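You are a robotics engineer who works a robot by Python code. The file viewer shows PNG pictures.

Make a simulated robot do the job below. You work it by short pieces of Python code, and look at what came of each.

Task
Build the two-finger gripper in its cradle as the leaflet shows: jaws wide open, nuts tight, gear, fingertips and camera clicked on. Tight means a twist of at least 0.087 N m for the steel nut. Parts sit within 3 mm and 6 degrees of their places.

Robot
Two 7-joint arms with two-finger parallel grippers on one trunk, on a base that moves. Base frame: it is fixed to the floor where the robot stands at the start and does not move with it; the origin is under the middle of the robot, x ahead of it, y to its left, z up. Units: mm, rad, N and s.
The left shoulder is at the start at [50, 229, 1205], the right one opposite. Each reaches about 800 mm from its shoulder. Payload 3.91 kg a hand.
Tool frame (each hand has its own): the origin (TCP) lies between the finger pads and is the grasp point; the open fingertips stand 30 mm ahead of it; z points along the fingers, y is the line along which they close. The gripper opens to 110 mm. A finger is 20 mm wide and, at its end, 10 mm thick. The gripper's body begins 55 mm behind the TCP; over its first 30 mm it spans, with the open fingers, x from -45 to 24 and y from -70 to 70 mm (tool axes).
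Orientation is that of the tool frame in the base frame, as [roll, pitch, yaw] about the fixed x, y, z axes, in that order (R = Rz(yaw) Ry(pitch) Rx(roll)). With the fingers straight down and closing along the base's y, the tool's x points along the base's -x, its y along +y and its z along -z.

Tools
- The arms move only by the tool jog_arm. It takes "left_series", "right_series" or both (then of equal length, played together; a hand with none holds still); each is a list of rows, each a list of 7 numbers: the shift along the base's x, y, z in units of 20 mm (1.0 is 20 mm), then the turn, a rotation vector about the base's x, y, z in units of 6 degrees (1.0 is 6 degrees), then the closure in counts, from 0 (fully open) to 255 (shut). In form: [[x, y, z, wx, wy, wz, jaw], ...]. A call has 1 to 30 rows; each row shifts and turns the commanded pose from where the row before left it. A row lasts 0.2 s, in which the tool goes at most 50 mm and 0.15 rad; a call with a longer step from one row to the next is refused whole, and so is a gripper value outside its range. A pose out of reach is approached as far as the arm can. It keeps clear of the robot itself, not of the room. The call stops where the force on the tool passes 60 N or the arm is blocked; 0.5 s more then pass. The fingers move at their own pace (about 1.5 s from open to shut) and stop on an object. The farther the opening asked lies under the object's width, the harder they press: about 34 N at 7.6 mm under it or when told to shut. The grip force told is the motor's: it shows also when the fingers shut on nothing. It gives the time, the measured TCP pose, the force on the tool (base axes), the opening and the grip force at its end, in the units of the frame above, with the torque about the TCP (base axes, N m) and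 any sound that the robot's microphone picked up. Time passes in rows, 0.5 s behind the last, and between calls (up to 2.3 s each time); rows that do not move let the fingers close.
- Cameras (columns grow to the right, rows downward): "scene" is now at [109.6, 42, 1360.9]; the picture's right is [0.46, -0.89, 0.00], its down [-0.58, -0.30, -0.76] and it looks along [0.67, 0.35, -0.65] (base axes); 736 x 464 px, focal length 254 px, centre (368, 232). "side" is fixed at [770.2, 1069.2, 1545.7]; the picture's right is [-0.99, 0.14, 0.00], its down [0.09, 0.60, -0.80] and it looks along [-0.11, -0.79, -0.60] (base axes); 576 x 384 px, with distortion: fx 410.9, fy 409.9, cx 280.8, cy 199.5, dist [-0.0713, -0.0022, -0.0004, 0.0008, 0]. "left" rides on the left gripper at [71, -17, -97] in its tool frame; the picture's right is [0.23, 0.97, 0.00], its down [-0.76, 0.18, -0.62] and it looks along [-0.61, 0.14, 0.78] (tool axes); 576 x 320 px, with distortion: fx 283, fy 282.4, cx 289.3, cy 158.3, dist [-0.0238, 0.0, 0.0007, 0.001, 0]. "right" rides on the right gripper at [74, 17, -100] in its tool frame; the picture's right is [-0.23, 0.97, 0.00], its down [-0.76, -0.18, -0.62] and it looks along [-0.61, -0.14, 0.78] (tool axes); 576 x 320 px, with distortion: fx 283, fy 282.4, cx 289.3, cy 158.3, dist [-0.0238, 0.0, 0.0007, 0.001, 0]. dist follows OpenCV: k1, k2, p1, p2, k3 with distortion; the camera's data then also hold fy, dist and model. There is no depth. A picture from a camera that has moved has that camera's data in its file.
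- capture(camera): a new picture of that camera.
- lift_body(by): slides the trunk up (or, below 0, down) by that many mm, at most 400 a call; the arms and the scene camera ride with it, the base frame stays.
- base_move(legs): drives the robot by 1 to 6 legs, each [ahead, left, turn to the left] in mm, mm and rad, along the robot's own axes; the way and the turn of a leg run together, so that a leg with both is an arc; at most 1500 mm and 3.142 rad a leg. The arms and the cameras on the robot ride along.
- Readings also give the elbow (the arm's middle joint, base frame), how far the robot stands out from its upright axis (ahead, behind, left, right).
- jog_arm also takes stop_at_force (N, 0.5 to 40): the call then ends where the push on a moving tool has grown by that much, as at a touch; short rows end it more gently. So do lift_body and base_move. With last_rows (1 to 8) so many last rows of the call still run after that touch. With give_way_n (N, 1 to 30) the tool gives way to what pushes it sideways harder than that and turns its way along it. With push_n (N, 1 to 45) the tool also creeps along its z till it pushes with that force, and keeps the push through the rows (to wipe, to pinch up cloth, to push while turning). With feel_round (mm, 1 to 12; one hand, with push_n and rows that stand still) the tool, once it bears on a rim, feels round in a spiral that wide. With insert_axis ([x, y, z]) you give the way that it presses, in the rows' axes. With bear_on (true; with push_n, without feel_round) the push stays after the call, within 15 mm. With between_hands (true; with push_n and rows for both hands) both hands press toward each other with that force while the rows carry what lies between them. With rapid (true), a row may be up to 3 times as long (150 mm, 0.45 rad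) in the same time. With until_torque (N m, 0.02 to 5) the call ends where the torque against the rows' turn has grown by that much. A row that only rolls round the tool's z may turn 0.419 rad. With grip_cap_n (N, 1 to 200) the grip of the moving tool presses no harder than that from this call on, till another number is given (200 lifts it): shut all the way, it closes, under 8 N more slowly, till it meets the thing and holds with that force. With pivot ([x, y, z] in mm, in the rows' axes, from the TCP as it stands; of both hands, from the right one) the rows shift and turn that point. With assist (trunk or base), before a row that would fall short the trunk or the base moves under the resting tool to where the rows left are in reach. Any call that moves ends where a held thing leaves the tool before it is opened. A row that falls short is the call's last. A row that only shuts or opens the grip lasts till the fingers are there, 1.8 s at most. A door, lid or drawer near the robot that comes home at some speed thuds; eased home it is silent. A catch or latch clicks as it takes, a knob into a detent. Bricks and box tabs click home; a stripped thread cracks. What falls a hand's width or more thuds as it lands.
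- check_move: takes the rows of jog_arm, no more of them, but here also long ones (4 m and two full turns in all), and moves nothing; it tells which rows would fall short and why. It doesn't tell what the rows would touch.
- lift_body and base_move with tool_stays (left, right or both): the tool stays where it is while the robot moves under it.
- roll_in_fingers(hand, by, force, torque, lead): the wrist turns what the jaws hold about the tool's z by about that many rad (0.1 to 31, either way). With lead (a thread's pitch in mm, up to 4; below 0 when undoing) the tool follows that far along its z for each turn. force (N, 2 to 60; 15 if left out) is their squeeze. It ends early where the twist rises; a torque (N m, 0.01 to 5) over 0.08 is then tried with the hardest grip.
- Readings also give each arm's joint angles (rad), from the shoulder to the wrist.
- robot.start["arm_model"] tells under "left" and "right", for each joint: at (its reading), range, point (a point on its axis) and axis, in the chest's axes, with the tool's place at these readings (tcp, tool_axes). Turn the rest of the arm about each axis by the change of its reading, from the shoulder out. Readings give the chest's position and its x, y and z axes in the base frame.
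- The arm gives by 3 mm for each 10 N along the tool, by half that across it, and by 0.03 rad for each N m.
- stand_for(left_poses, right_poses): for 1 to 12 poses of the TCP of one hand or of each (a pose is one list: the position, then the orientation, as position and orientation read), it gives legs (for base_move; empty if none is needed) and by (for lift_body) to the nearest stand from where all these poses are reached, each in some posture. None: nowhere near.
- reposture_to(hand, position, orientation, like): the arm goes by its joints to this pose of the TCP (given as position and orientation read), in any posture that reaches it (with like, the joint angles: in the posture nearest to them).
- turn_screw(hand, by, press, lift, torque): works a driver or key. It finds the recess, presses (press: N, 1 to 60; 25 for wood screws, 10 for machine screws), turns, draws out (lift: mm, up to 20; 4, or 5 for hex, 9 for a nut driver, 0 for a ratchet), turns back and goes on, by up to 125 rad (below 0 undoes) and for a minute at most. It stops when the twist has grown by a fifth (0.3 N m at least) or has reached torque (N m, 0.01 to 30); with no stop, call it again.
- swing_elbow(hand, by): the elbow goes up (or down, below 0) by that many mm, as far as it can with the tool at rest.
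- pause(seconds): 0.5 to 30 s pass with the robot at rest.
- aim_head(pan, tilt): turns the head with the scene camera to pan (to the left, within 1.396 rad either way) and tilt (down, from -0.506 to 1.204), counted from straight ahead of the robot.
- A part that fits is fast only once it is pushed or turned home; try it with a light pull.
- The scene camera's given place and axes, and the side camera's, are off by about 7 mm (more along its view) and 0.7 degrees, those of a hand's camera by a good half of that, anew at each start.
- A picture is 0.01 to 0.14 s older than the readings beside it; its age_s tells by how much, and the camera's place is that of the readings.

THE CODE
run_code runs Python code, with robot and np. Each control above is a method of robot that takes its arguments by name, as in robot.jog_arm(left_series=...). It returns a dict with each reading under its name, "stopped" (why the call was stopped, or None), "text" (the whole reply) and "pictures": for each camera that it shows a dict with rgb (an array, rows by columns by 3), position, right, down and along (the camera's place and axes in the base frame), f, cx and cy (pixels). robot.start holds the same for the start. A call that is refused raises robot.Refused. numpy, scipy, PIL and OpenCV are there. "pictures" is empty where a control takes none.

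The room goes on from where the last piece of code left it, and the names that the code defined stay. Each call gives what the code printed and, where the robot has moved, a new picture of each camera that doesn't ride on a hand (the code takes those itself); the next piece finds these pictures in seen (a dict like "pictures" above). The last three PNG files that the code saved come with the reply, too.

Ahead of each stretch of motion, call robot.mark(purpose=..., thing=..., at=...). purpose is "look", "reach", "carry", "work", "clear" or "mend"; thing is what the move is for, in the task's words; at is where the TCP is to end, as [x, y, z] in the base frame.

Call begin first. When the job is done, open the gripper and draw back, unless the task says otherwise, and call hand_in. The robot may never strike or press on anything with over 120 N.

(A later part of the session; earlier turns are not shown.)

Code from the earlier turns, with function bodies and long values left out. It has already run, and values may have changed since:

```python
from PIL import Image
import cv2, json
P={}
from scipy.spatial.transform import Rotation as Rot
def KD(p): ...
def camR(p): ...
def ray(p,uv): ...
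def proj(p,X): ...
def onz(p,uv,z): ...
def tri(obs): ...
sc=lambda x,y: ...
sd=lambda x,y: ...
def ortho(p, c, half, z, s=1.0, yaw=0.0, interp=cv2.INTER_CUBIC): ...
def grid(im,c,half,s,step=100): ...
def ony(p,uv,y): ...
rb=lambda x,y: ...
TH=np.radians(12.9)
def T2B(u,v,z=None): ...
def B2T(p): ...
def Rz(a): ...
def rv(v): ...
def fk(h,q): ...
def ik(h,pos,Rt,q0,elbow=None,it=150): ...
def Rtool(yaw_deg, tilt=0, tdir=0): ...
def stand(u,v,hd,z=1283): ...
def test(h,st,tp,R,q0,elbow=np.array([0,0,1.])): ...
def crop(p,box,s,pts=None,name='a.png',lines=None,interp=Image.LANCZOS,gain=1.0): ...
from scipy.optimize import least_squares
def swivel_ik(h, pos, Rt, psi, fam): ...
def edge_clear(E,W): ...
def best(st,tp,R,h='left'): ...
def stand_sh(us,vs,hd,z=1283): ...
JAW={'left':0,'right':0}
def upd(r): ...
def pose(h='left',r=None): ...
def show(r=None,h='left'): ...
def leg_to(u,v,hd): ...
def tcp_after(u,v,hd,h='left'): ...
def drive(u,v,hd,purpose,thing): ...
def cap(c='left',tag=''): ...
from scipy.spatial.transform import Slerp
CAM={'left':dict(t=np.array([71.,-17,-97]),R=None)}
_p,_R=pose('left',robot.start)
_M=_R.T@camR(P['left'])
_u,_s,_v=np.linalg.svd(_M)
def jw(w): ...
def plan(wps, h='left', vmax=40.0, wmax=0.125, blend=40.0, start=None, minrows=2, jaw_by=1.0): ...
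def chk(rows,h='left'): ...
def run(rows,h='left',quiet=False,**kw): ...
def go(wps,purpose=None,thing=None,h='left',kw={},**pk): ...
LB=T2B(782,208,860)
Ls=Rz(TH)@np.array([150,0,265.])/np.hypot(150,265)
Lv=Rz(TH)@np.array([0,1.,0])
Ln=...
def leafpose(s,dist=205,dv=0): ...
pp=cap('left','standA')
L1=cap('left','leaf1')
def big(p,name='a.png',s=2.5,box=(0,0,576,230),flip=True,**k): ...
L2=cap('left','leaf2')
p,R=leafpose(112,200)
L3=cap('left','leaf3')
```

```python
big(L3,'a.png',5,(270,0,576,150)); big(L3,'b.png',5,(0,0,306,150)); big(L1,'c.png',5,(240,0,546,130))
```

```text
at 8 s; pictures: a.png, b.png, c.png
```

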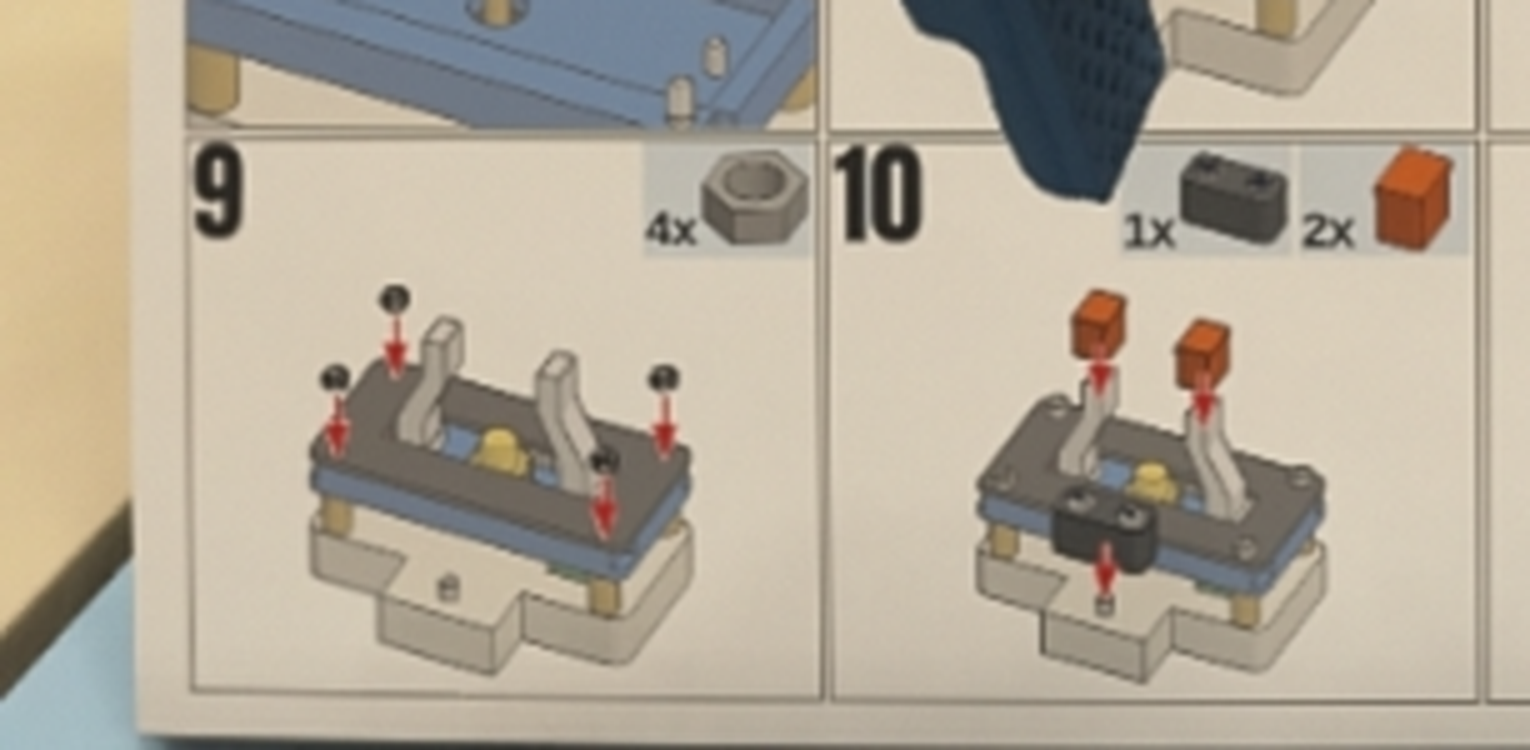

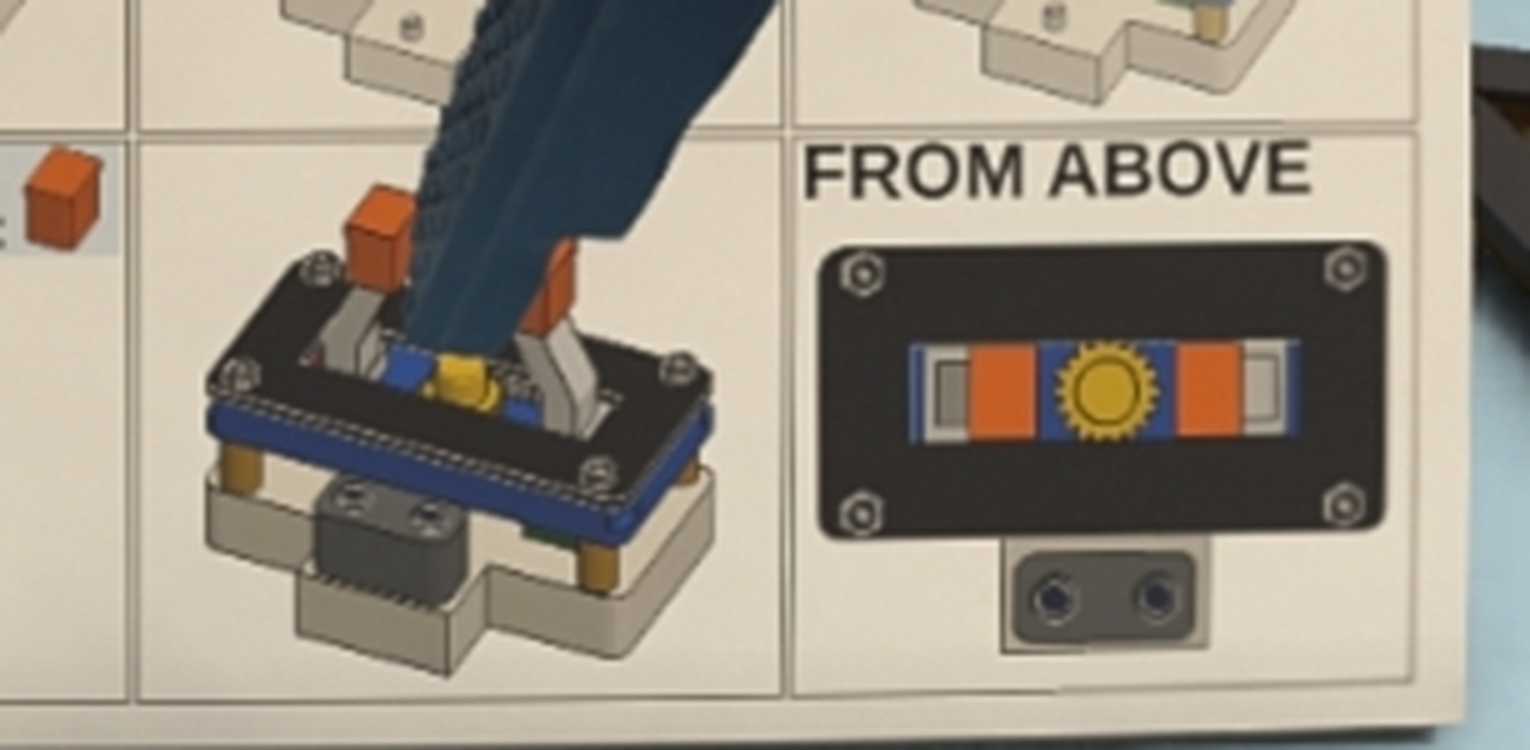

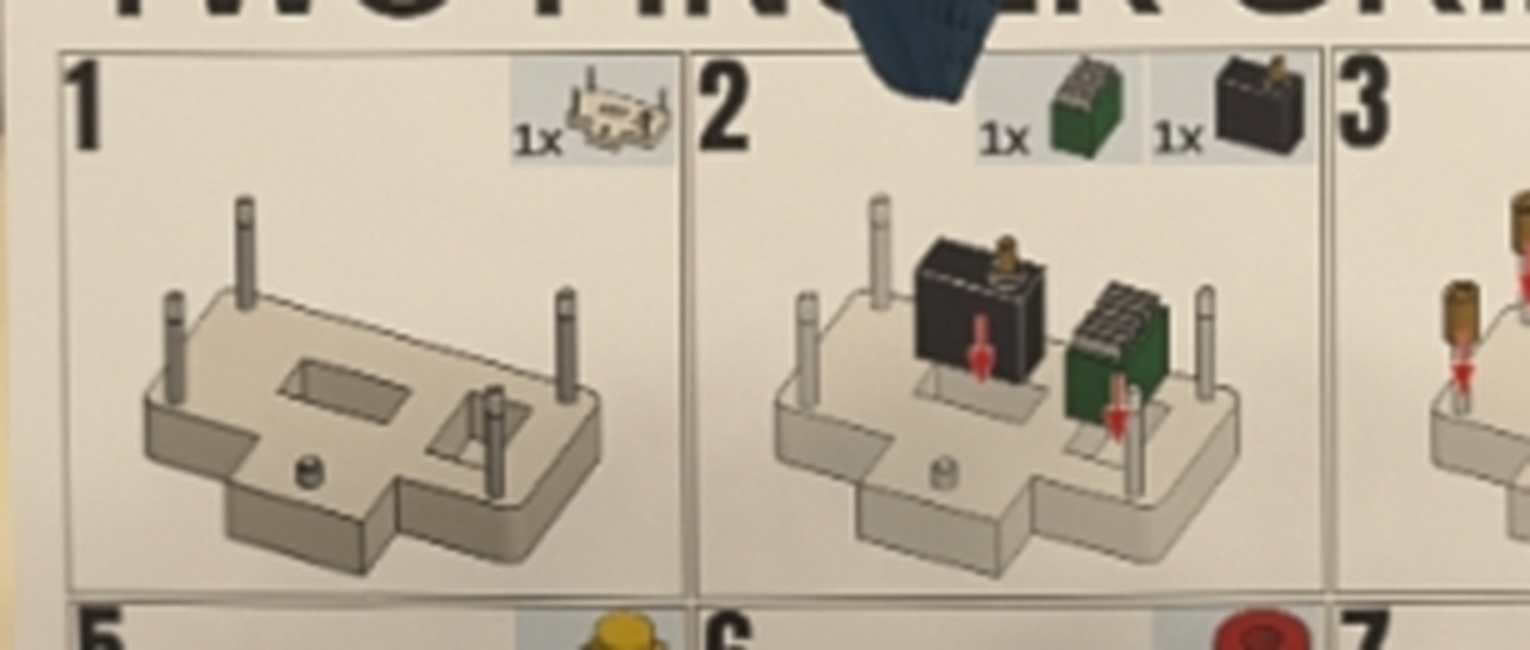

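```python
def toolpic(p,cam=None):
    cam=cam or CAM['left']; q=dict(p); q['position']=cam['t']; q['right'],q['down'],q['along']=cam['R'].T; return q
def fingerlines(w):
    return [np.array([[10,s*w/2,-10],[10,s*w/2,30],[-10,s*w/2,30],[-10,s*w/2,-10]]) for s in(-1,1)]+[np.array([[10,s*w/2,30],[10,s*(w/2+10),30],[10,s*(w/2+10),10]]) for s in(-1,1)]
def ticks(im,box,s,step=10):
    for x in range(int(np.ceil(box[0]/step))*step,box[2],step):
        c=int((x+.5-box[0])*s); cv2.line(im,(c,0),(c,8),(255,0,0),1); cv2.putText(im,str(x),(c-12,20),0,.4,(255,0,0),1)
    for y in range(int(np.ceil(box[1]/step))*step,box[3],step):
        c=int((y+.5-box[1])*s); cv2.line(im,(0,c),(8,c),(255,0,0),1); cv2.putText(im,str(y),(10,c+4),0,.4,(255,0,0),1)
    return im
box=(140,50,440,200)
a=ticks(crop(toolpic(L3),box,5,name=None,lines=fingerlines(70),gain=1.8),box,5); Image.fromarray(a).save('a.png')
a=ticks(crop(toolpic(pp),box,5,name=None,lines=fingerlines(110),gain=1.8),box,5); Image.fromarray(a).save('b.png')
print(CAM)
```

```text
{'left': {'t': array([ 70.7, -15.6, -96.5]), 'R': array([[ 0.2, -0.8, -0.6],
       [ 1. ,  0.2,  0.1],
       [-0. , -0.6,  0.8]])}}
at 8 s; pictures: a.png, b.png
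```

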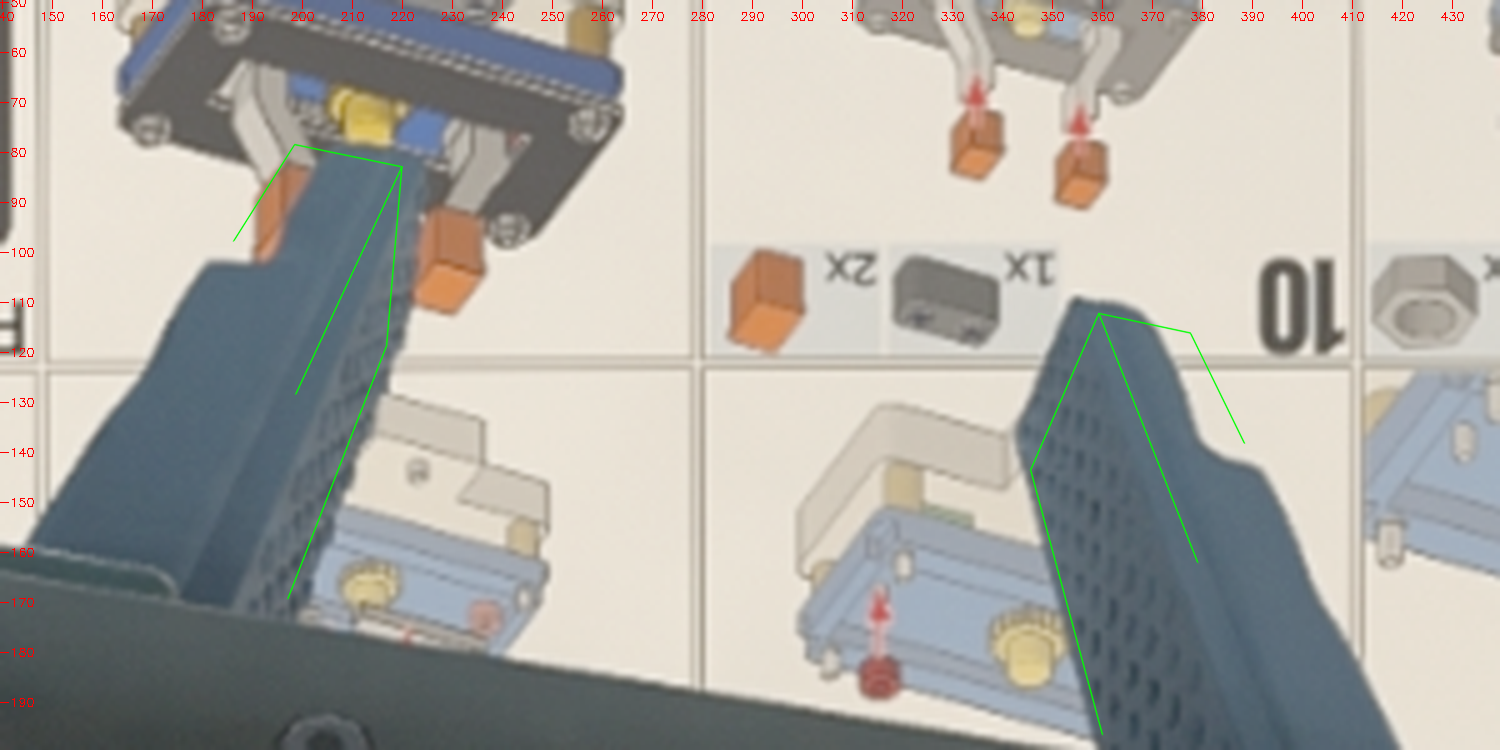

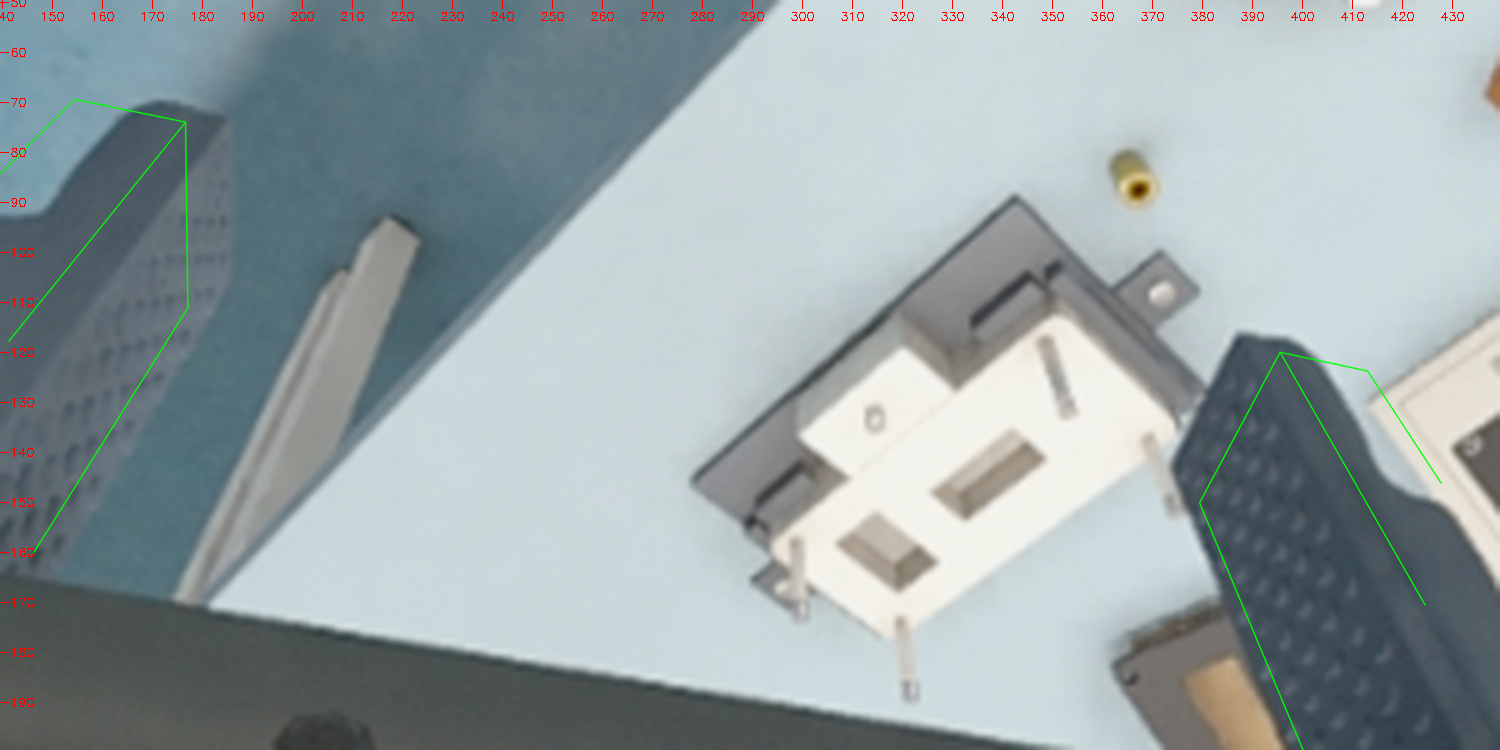

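```python
go([(T2B(680,200,1000),Rtool(40,6,0),jw(70))],'reach','servo')
A1=cap('left','toservo1')
go([(T2B(573,193,965),Rtool(90),jw(64))],'reach','servo')
A2=cap('left','toservo2')
big(A1,'a.png'); big(A2,'b.png')
```

```text
t=10.9 stop=None T=[679.4 201.1 998.8] F=[0.3, 0.0, 0.1] M=[0.05, 0.0, 0.04] w=70.0 g=0.1 q=[1.08, 2.337, -1.468, 2.119, -1.492, 1.1, -1.613] elbT=[ 451.   388.6 1299.2] chest=[103.0, 67.1, 1203.9]
  >> left joints allow a turn about the tool's z of: [1.396, -5.585]
   err [-0.56, 1.09, -1.2] [-0.3, -0.28, -0.4]
t=13.2 stop=None T=[573.7 192.7 966.8] F=[-0.3, 0.4, 0.1] M=[0.01, -0.03, -0.02] w=64.0 g=0.0 q=[1.051, 2.454, -1.628, 2.417, -1.59, 1.016, -0.578] elbT=[ 418.4  394.4 1315.3] chest=[102.0, 66.5, 1203.7]
  >> left joints allow a turn about the tool's z of: [2.443, -3.491]
   err [0.7, -0.31, 1.8] [0.01, 0.21, 0.15]
at 13 s; pictures: scene, side, a.png, b.png
```

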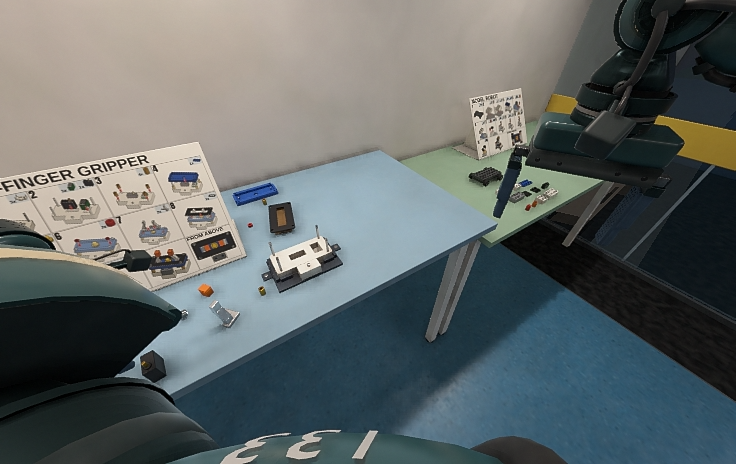

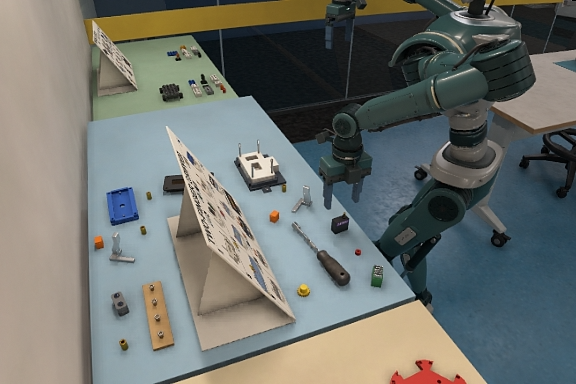

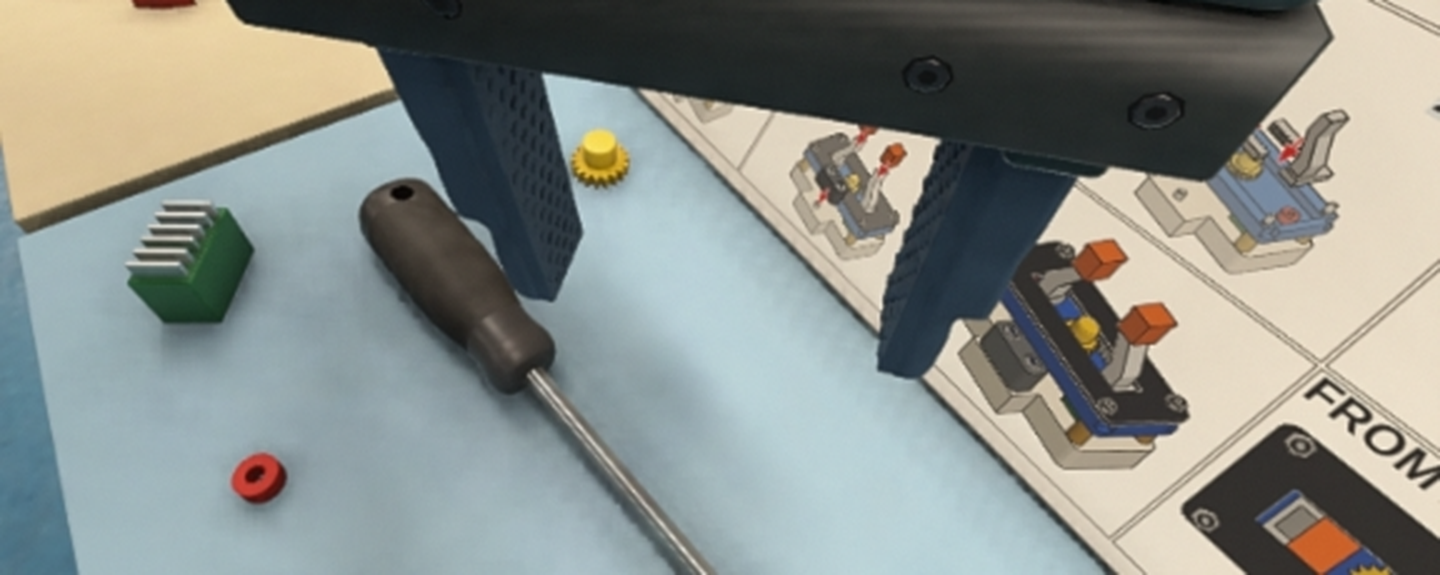

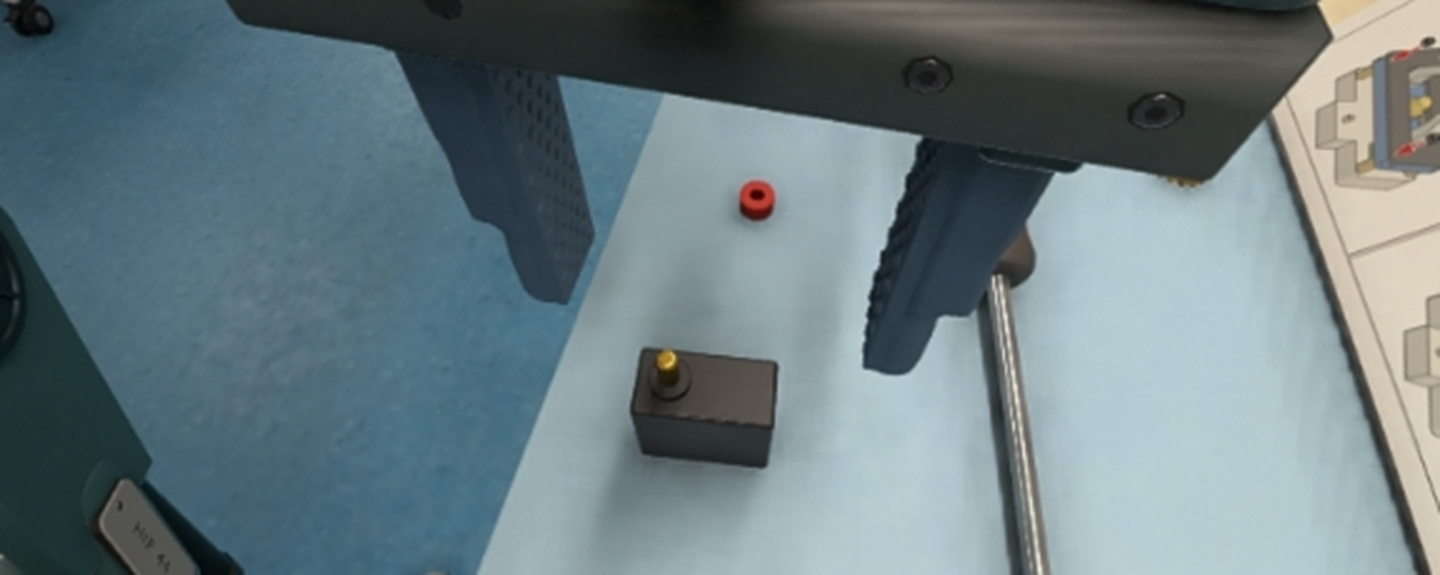

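```python
P['left']['tool']=pose('left',robot.start); P['left']['read']=robot.start; P['left']['cam']='left'
def cal(p,cam=None,d=None):
    cam=cam or CAM['left']; t,R=p['tool']; d=p.get('d') if d is None else d
    if d is not None: t=t+d[:3]; R=rv(d[3:])@R
    q=dict(p); q['position']=t+R@cam['t']; q['right'],q['down'],q['along']=(R@cam['R']).T; return q
def fproj(p,X):
    cc=(np.atleast_2d(X)-np.array(p['position']))@camR(p); K,D=KD(p)
    zz=np.maximum(cc[:,2],1e-3); x=cc[:,0]/zz;y=cc[:,1]/zz;r2=np.minimum(x*x+y*y,6)
    f=1+D[0]*r2+D[1]*r2*r2
    return np.stack([K[0,0]*(x*f+2*D[2]*x*y+D[3]*(r2+2*x*x))+K[0,2],K[1,1]*(y*f+D[2]*(r2+2*y*y)+2*D[3]*x*y)+K[1,2]],-1)
proj=lambda p,X: fproj(p,np.array(X,float))
def gmask(w):
    m=np.ones((320,576),'u1')*255; tp=toolpic(L3)
    cv2.fillPoly(m,[np.array([(30,320),(35,195),(60,140),(200,165),(500,210),(530,290),(576,320)],'i4')],0)
    for s in(-1,1):
        X=np.array([[x,s*y,z] for x in(-13,13) for y,z in((w/2-6,34),(w/2+10,34),(w/2-6,-60),(w/2+24,-60),(w/2+17,10))])
        cv2.fillConvexPoly(m,cv2.convexHull(proj(tp,X).astype('i4')),0)
    return m
def planewarp(p,O,ex,ey,size,s,mask=None):
    A,B=np.meshgrid((np.arange(int(size[0]*s)))/s,(np.arange(int(size[1]*s)))/s)
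    uv=fproj(p,O+A.reshape(-1,1)*ex+B.reshape(-1,1)*ey).reshape(*A.shape,2).astype('f4')
    im=cv2.remap(p['rgb'],uv[...,0],uv[...,1],cv2.INTER_CUBIC)
    m=cv2.remap(np.full(p['rgb'].shape[:2],255,'u1') if mask is None else mask,uv[...,0],uv[...,1],cv2.INTER_NEAREST)
    return im,m,uv
sift=cv2.SIFT_create(contrastThreshold=.02)
LP=[L1,L2,L3,A1,A2,pp]; O=LB+Ls*320+Lv*230
W=[planewarp(cal(p),O,-Lv,-Ls,(460,340),2,gmask(p['read']['left_gripper_width'])) for p in LP]
KP=[sift.detectAndCompute(cv2.cvtColor(w[0],cv2.COLOR_RGB2GRAY),cv2.erode(w[1],np.ones((15,15),'u1'))) for w in W]
MT=[]
for i in range(len(LP)):
  for j in range(i+1,len(LP)):
    if KP[i][1] is None or KP[j][1] is None: continue
    ms=cv2.BFMatcher().knnMatch(KP[i][1],KP[j][1],k=2)
    a=np.array([(KP[i][0][m.queryIdx].pt,KP[j][0][m.trainIdx].pt) for m,n in ms if m.distance<.8*n.distance]).reshape(-1,2,2)
    a=a[np.linalg.norm(a[:,0]-a[:,1],axis=1)<45]
    if len(a)<8: continue
    H,inl=cv2.findHomography(a[:,0],a[:,1],cv2.RANSAC,1.2); a=a[inl[:,0]>0]
    if len(a)<8: continue
    f=lambda k,x:cv2.remap(W[k][2],x[None,:,0].astype('f4'),x[None,:,1].astype('f4'),cv2.INTER_LINEAR)[0]
    MT.append((i,j,f(i,a[:,0]),f(j,a[:,1]))); print(i,j,len(a),(a[:,1]-a[:,0]).mean(0)/2)
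Image.fromarray(np.vstack([np.hstack([w[0]*(w[1][...,None]>0) for w in W[k:k+3]]) for k in(0,3)])).resize((1656,816)).save('a.png')
for p in [P['left']]+LP:
    r=p['read']; t,R,_,_=fk('left',r['left_joint angles']); C=np.array(r['chest axes']).T
    print(np.round(C@t+r['chest position']-p['tool'][0],1),np.round(p['tool'][1].T@(p['position']-p['tool'][0]),1),np.degrees(Rot.from_matrix(p['tool'][1].T@camR(p)@CAM['left']['R'].T).as_rotvec()).round(2).tolist())
```

```text
0 1 84 [0.4 5.9]
0 5 25 [15.5 13.8]
1 2 85 [-0.4  7.7]
1 3 18 [ 2.  13.2]
1 5 37 [15.1 12.1]
2 3 96 [1.2 6.9]
2 4 30 [-7.9 12.4]
2 5 44 [12.4  8.1]
3 5 34 [9.5 1.6]
[ 0.1 -0.6 -0.8] [ 70.7 -15.6 -96.5] [-0.0, 0.0, -0.0]
[ 1.  -1.1 -1.2] [ 71.3 -14.5 -96.8] [0.14, -0.11, -0.11]
[-1.1  0.7  0. ] [ 71.3 -16.7 -97.6] [0.17, 0.02, -0.01]
[ 0.3 -0.3 -0.1] [ 71.4 -14.9 -96.5] [0.19, -0.19, 0.08]
[1.1 0.4 1.1] [ 69.2 -17.8 -96.3] [0.05, -0.26, 0.04]
[-0.1 -0.3 -0.6] [ 69.8 -16.6 -97.1] [0.09, -0.11, -0.08]
[-0.2 -0.7  0.5] [ 71.2 -15.  -97.7] [-0.09, -0.14, -0.01]
at 13 s; pictures: a.png
```

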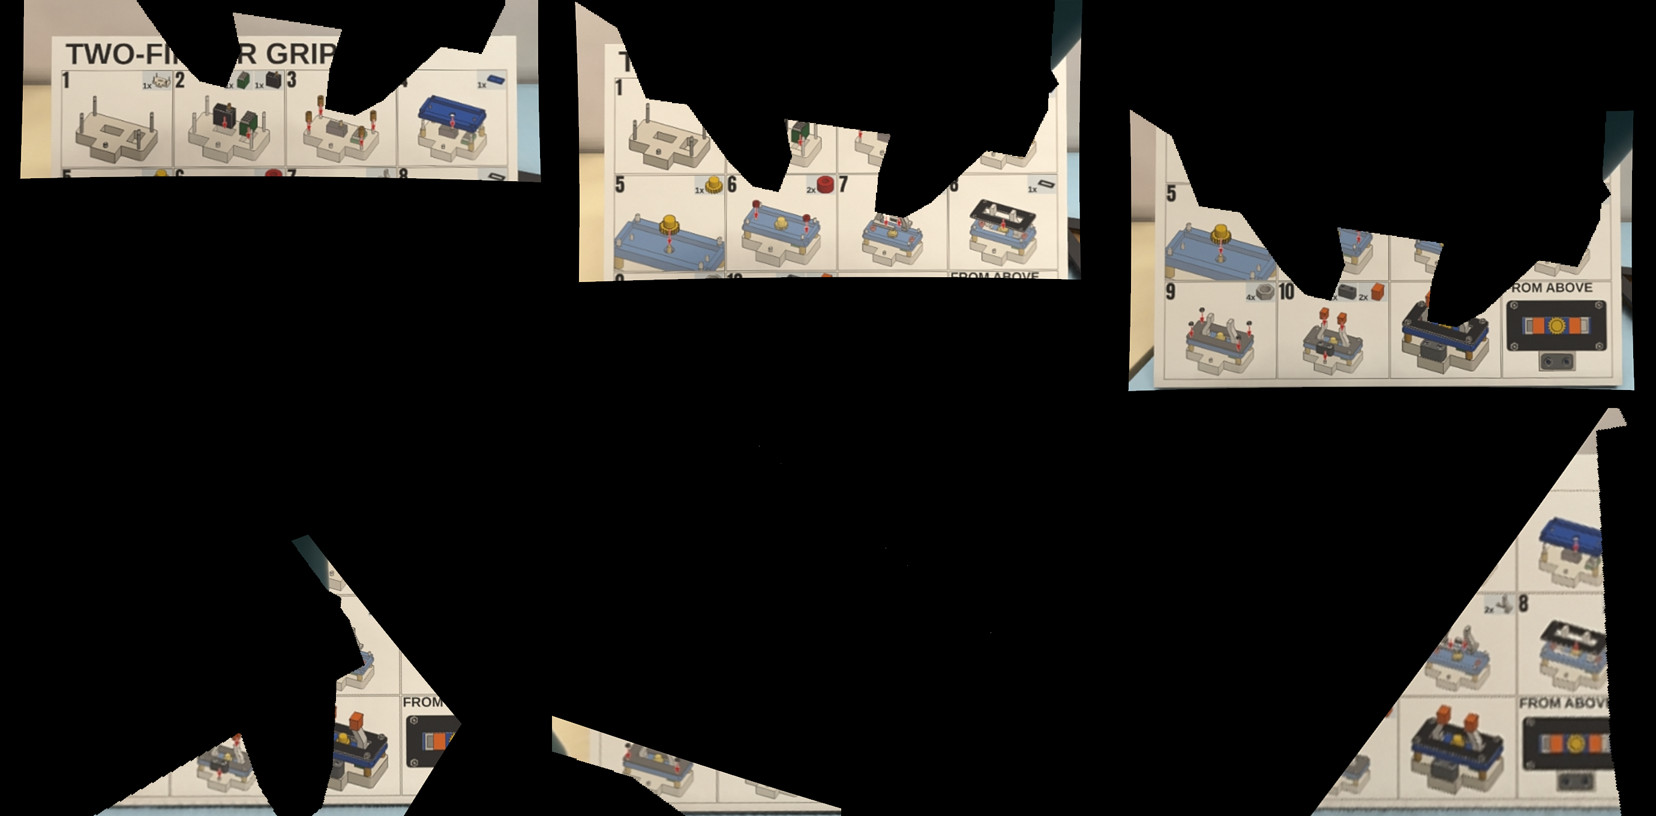

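```python
def orth(M):
    u,s,v=np.linalg.svd(M); return u@v
al=[P['left']]+LP
NOM=dict(t=np.mean([p['tool'][1].T@(p['position']-p['tool'][0]) for p in al],0),R=orth(np.mean([p['tool'][1].T@camR(p) for p in al],0)))
print(NOM['t'])
def tool_from(p,src):
    r=p['read']
    if src=='tcp': return pose('left',r)
    if src=='pic':
        R=orth(camR(p))@NOM['R'].T; return p['position']-R@NOM['t'],R
    if src=='fk':
        t,R,_,_=fk('left',r['left_joint angles']); C=orth(np.array(r['chest axes']).T); return C@t+r['chest position'],C@R
def nrm(p,uv):
    K,D=KD(p); n=cv2.undistortPoints(np.array(uv,float).reshape(-1,1,2),K,D)[:,0]; return np.c_[n,np.ones(len(n))]
NM=[(i,j,nrm(L1,a),nrm(L1,b)) for i,j,a,b in MT]
def res(x,src,free):
    t=NOM['t']+x[:3]; Rm=rv(x[3:6]*.01)@NOM['R']; n=rv((Lv*x[6]+Ls*x[7])*.01)@Ln; O_=LB+Ls*150+Ln*x[8]
    cams=[]
    for k,p in enumerate(LP):
        tp,R=TP[src][k]
        if free: tp=tp+x[9+6*k:12+6*k]; R=rv(x[12+6*k:15+6*k]*.002)@R
        cams.append((tp+R@t,R@Rm))
    out=[]
    for i,j,a,b in NM:
        d=a@cams[i][1].T; X=cams[i][0]+d*(((O_-cams[i][0])@n)/(d@n))[:,None]
        c=(X-cams[j][0])@cams[j][1]; out.append(((c[:,:2]/c[:,2:]-b[:,:2])*283).ravel()/.35)
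    out.append(x[:3]/8); out.append(x[3:6]/.7)
    if free: out.append(x[9:]/.6)
    return np.concatenate(out)
TP={s:[tool_from(p,s) for p in LP] for s in('tcp','pic','fk')}
for s in TP:
    for free in(0,1):
        o=least_squares(res,np.zeros(9+36*free),args=(s,free),loss='soft_l1')
        print(s,free,'rms px',round(np.sqrt(np.mean(o.fun[:900]**2))*.35,3),np.round(o.x[:9],2).tolist())
        if free: print(np.round(o.x[9:].reshape(-1,6),1))
```

```text
[ 70.7 -15.9 -96.9]
tcp 0 rms px 0.954 [4.95, -1.07, -15.69, -0.22, 0.07, 0.18, -0.6, 0.22, -1.74]
tcp 1 rms px 0.622 [5.14, -0.56, -16.04, -0.14, -0.07, -0.11, 0.48, 0.59, -0.67]
[[ 0.2  0.2 -0.2  0.2 -0.1  0.1]
 [-0.8 -0.3 -0.1 -0.1  1.4 -0.2]
 [ 0.2  0.   0.  -0.3 -0.5 -0.2]
 [ 0.3  0.1  0.6  0.3 -0.1  0.1]
 [-0.2 -0.1 -0.3 -0.1  0.   0.2]
 [ 0.   0.   0.2  0.2 -0.1 -0.1]]
pic 0 rms px 1.314 [5.95, 1.48, -9.42, 0.3, -0.43, 0.21, -1.52, 0.27, -6.48]
pic 1 rms px 0.624 [5.31, -0.42, -8.26, 0.01, 0.0, 0.25, 0.64, 0.32, -6.84]
[[ 0.6 -0.8 -0.1  0.1  0.  -0.4]
 [-0.3  1.1 -0.3  0.   0.2 -0.1]
 [-0.  -0.3  0.2 -0.  -0.4  0.6]
 [-1.6  0.8  0.8 -0.  -0.   0.4]
 [ 0.7 -0.2 -0.3 -0.1 -0.  -0.3]
 [-0.  -0.1 -0.  -0.1  0.1 -0.1]]
fk 0 rms px 1.513 [6.03, 2.09, -15.77, 0.13, -0.31, -0.2, -0.27, 0.2, -1.04]
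fk 1 rms px 0.622 [5.38, -0.33, -12.29, -0.11, -0.08, 0.33, 0.62, 0.13, -4.35]
[[-0.4  0.6  1.1 -0.   0.   0.6]
 [ 0.5 -1.4 -0.2  0.2  0.3 -0. ]
 [-0.1  0.1 -0.1 -0.3 -0.2 -0.6]
 [-0.4 -0.3 -0.7  0.1  0.3 -0. ]
 [ 0.2  0.4  0.2  0.1 -0.2  0.1]
 [ 0.2  0.   0.  -0.1 -0.1 -0.1]]
at 13 s; pictures: none, as the robot has not moved
```

```python
def zoom(p,c,half=20,s=10,gain=1.0,pts=None,lines=None,step=5):
    hx,hy=(half,half) if np.isscalar(half) else half
    box=(int(c[0])-hx,int(c[1])-hy,int(c[0])+hx,int(c[1])+hy)
    im=crop(p,box,s,name=None,gain=gain,pts=pts,lines=lines,interp=Image.BICUBIC)
    for x in range(int(np.ceil(box[0]/step))*step,box[2],step):
        cc=int((x+.5-box[0])*s); cv2.line(im,(cc,0),(cc,8),(255,0,0),1)
        if x%(2*step)==0: cv2.putText(im,str(x),(cc-12,20),0,.4,(255,0,0),1)
    for y in range(int(np.ceil(box[1]/step))*step,box[3],step):
        cc=int((y+.5-box[1])*s); cv2.line(im,(0,cc),(8,cc),(255,0,0),1)
        if y%(2*step)==0: cv2.putText(im,str(y),(10,cc+4),0,.4,(255,0,0),1)
    print('box',box,'s',s); return im
def tile(ims,n,name='a.png'):
    H=max(i.shape[0] for i in ims);Wd=max(i.shape[1] for i in ims)
    ims=[np.pad(i,((0,H-i.shape[0]),(0,Wd-i.shape[1]),(0,0))) for i in ims]
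    while len(ims)%n: ims.append(np.zeros_like(ims[0]))
    Image.fromarray(np.vstack([np.hstack(ims[k:k+n]) for k in range(0,len(ims),n)])).save(name)
tile([zoom(A2,(225,100),(20,25),10,1.8),zoom(A2,(348,122),(20,25),10,1.8),zoom(P['left'],(180,90),(20,25),10,1.8),zoom(pp,(180,90),(20,25),10,1.8),zoom(P['left'],(385,130),(20,25),10,1.8),zoom(A1,(352,122),(20,25),10,1.8)],3)
zz=zoom(A2,(294,65),(40,35),14,1.8); Image.fromarray(zz).save('b.png')
```

```text
box (205, 75, 245, 125) s 10
box (328, 97, 368, 147) s 10
box (160, 65, 200, 115) s 10
box (160, 65, 200, 115) s 10
box (365, 105, 405, 155) s 10
box (332, 97, 372, 147) s 10
box (254, 30, 334, 100) s 14
at 13 s; pictures: a.png, b.png
```

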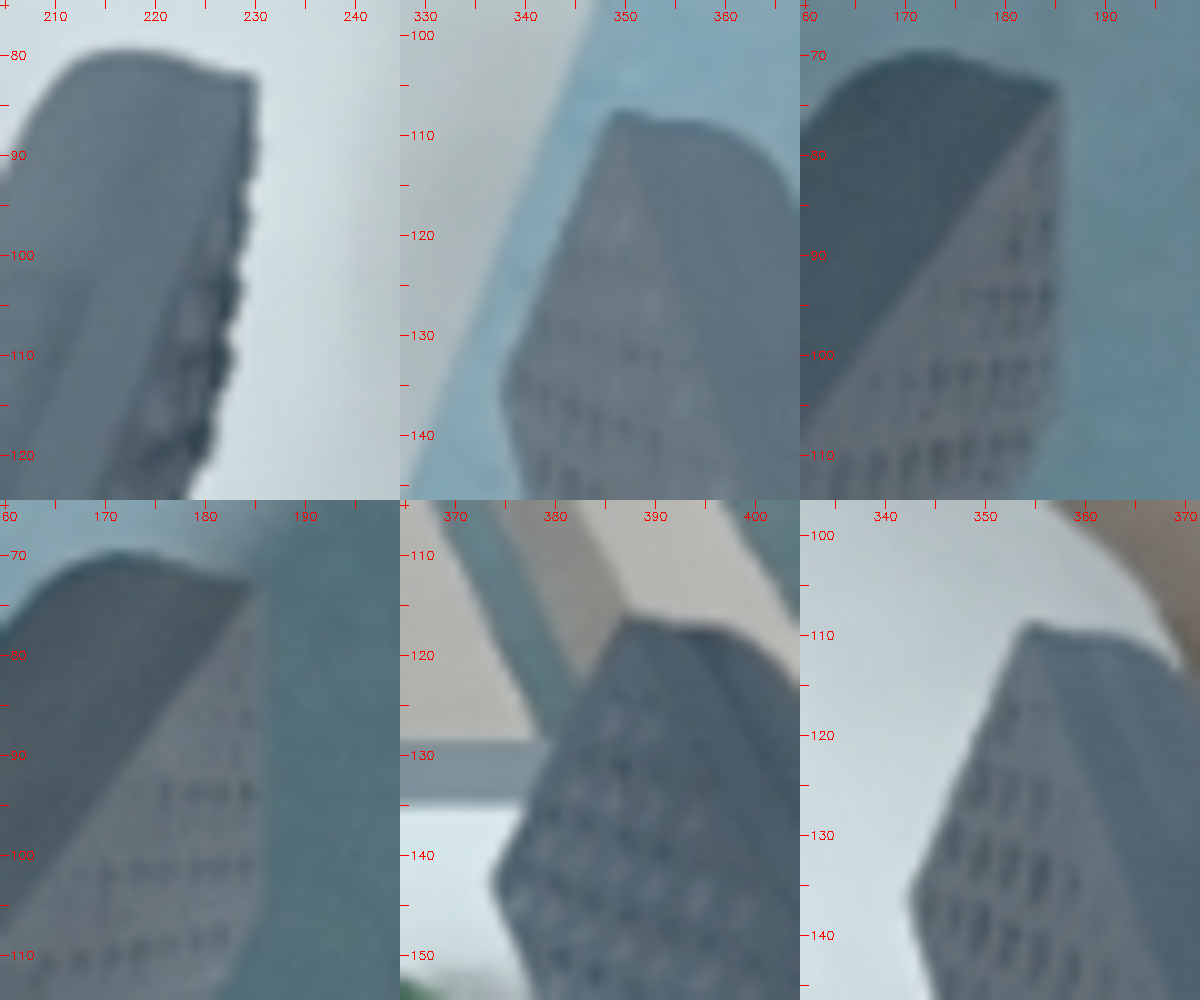

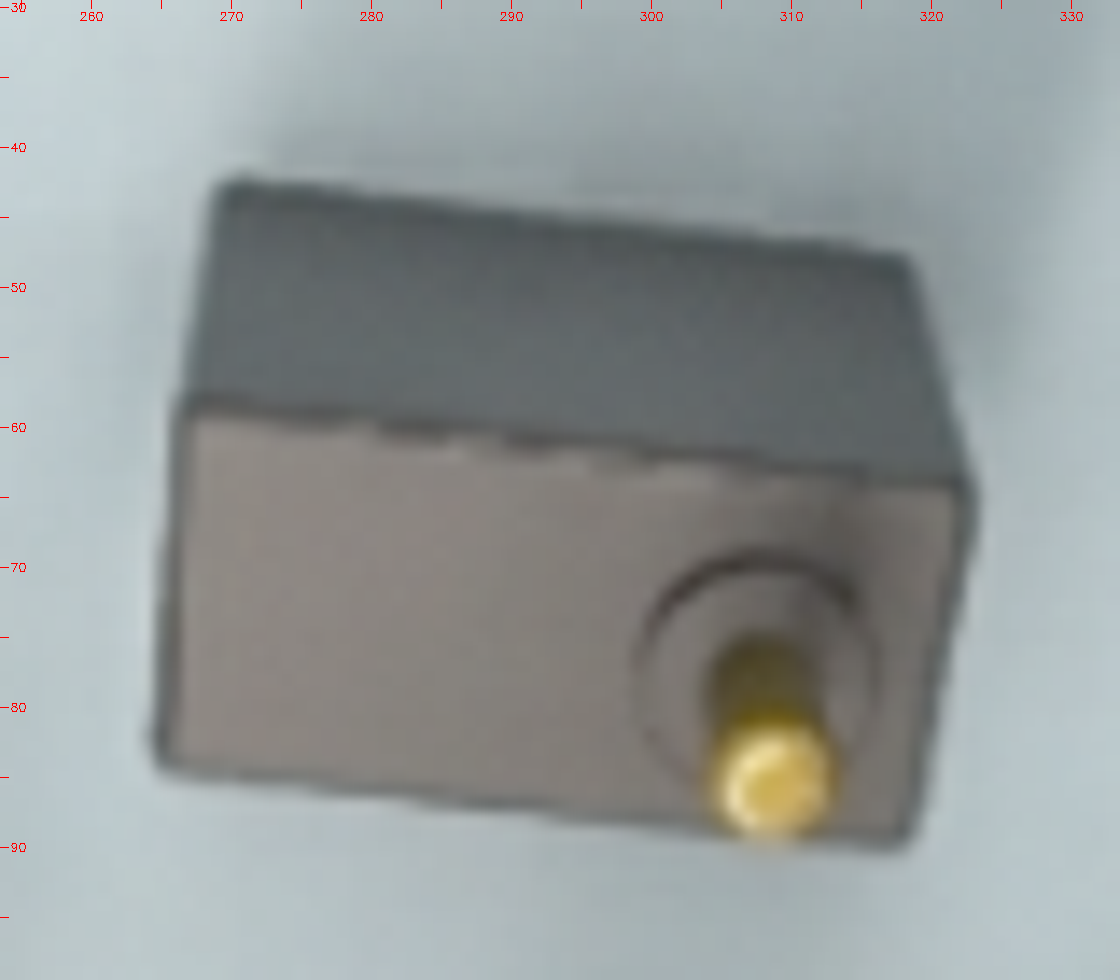

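```python
FO=[((10,-32,30),(230.5,82.0)),((10,32,30),(348.7,107.2)),((-10,32,30),(337.4,135.2)),((10,-55.05,30),(185.5,72.8)),((-10,-55.05,30),(185.8,106.5)),((10,55.05,30),(386.8,115.6)),((-10,55.05,30),(373.5,142.3)),((10,35,30),(353.9,108.4)),((-10,35,30),(342.2,136.2))]
FX=np.array([f[0] for f in FO],float); FN=nrm(L1,[f[1] for f in FO])
o=least_squares(res,np.zeros(45),args=('tcp',1),loss='soft_l1')
k=0;NM2=[]
for i,j,a,b in NM:
    e=np.linalg.norm(o.fun[k:k+2*len(a)].reshape(-1,2),axis=1)*.35; k+=2*len(a); ok=e<1.0
    print(i,j,len(a),ok.sum(),np.median(e).round(2)); NM2.append((i,j,a[ok],b[ok]))
NM=NM2
def res2(x,wf):
    r=res(x[:45],'tcp',1); r[-36:]*=.6/np.tile([.35,.35,.35,.5,.5,.5],6)
    t=NOM['t']+x[:3]; Rm=rv(x[3:6]*.01)@NOM['R']
    X=FX.copy(); X[:,2]+=x[45]; X[:,0]*=1+x[46]/10; X[:,1]+=np.sign(X[:,1])*x[47]
    c=(X-t)@Rm
    return np.r_[r,wf*((c[:,:2]/c[:,2:]-FN[:,:2])*283).ravel()/.35,x[45]/.6,x[46]/.5,x[47]/.5]
for wf in(0,1):
    o=least_squares(res2,np.zeros(48),args=(wf,),loss='soft_l1'); C=np.linalg.inv(o.jac.T@o.jac)
    print(np.round(o.x[:9],2).tolist(),np.round(o.x[45:],2).tolist(),np.round(np.sqrt(np.diag(C))[:9],2).tolist()); print((o.fun[-21:-3]*.35).round(2).tolist()); print(o.x[9:45].reshape(-1,6))
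CAM['left']=dict(t=NOM['t']+o.x[:3],R=rv(o.x[3:6]*.01)@NOM['R']); XC=o.x.copy()
for k,p in enumerate(LP): p['d']=np.r_[o.x[9+6*k:12+6*k],o.x[12+6*k:15+6*k]*.002]
print(CAM['left']['t'])
```

```text
0 1 84 84 0.21
0 5 25 25 0.2
1 2 85 85 0.21
1 3 18 17 0.36
1 5 37 37 0.15
2 3 96 96 0.24
2 4 30 30 0.39
2 5 44 44 0.17
3 5 34 34 0.21
[5.12, -0.76, -15.85, -0.19, -0.08, -0.1, 0.4, 0.63, -0.79] [0.0, 0.0, 0.0] [0.43, 0.61, 2.47, 0.11, 0.11, 0.2, 0.22, 0.19, 2.12]
[0.0, -0.0, -0.0, -0.0, -0.0, -0.0, 0.0, -0.0, 0.0, -0.0, -0.0, -0.0, -0.0, -0.0, -0.0, -0.0, -0.0, -0.0]
[[ 0.1  0.2 -0.2  0.1 -0.1  0.1]
 [-0.9 -0.3 -0.  -0.1  1.3 -0.2]
 [ 0.2  0.1  0.  -0.2 -0.6 -0.2]
 [ 0.3  0.   0.6  0.3 -0.2  0.2]
 [-0.1 -0.1 -0.2 -0.2  0.1  0.2]
 [-0.  -0.   0.1  0.3  0.  -0.1]]
[5.33, -0.91, -13.72, -0.21, -0.1, 0.02, 0.38, 0.55, -2.56] [-0.15, -0.33, 0.79] [0.31, 0.23, 0.66, 0.1, 0.11, 0.12, 0.21, 0.17, 0.82]
[0.07, 0.2, 0.09, 0.01, -0.02, 0.12, 0.28, 0.09, -0.27, -0.85, 0.22, -0.18, -0.23, 0.11, -0.04, -0.1, -0.06, 0.06]
[[ 0.1  0.1 -0.1  0.1 -0.1  0.1]
 [-1.  -0.4 -0.1 -0.2  1.4 -0.2]
 [ 0.1  0.1 -0.1 -0.3 -0.4 -0.2]
 [ 0.4  0.2  0.6  0.4 -0.2  0.2]
 [-0.1 -0.1 -0.1 -0.1  0.   0.2]
 [ 0.  -0.   0.1  0.4 -0.1 -0.2]]
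[  76.   -16.8 -110.7]
at 13 s; pictures: none, as the robot has not moved
```

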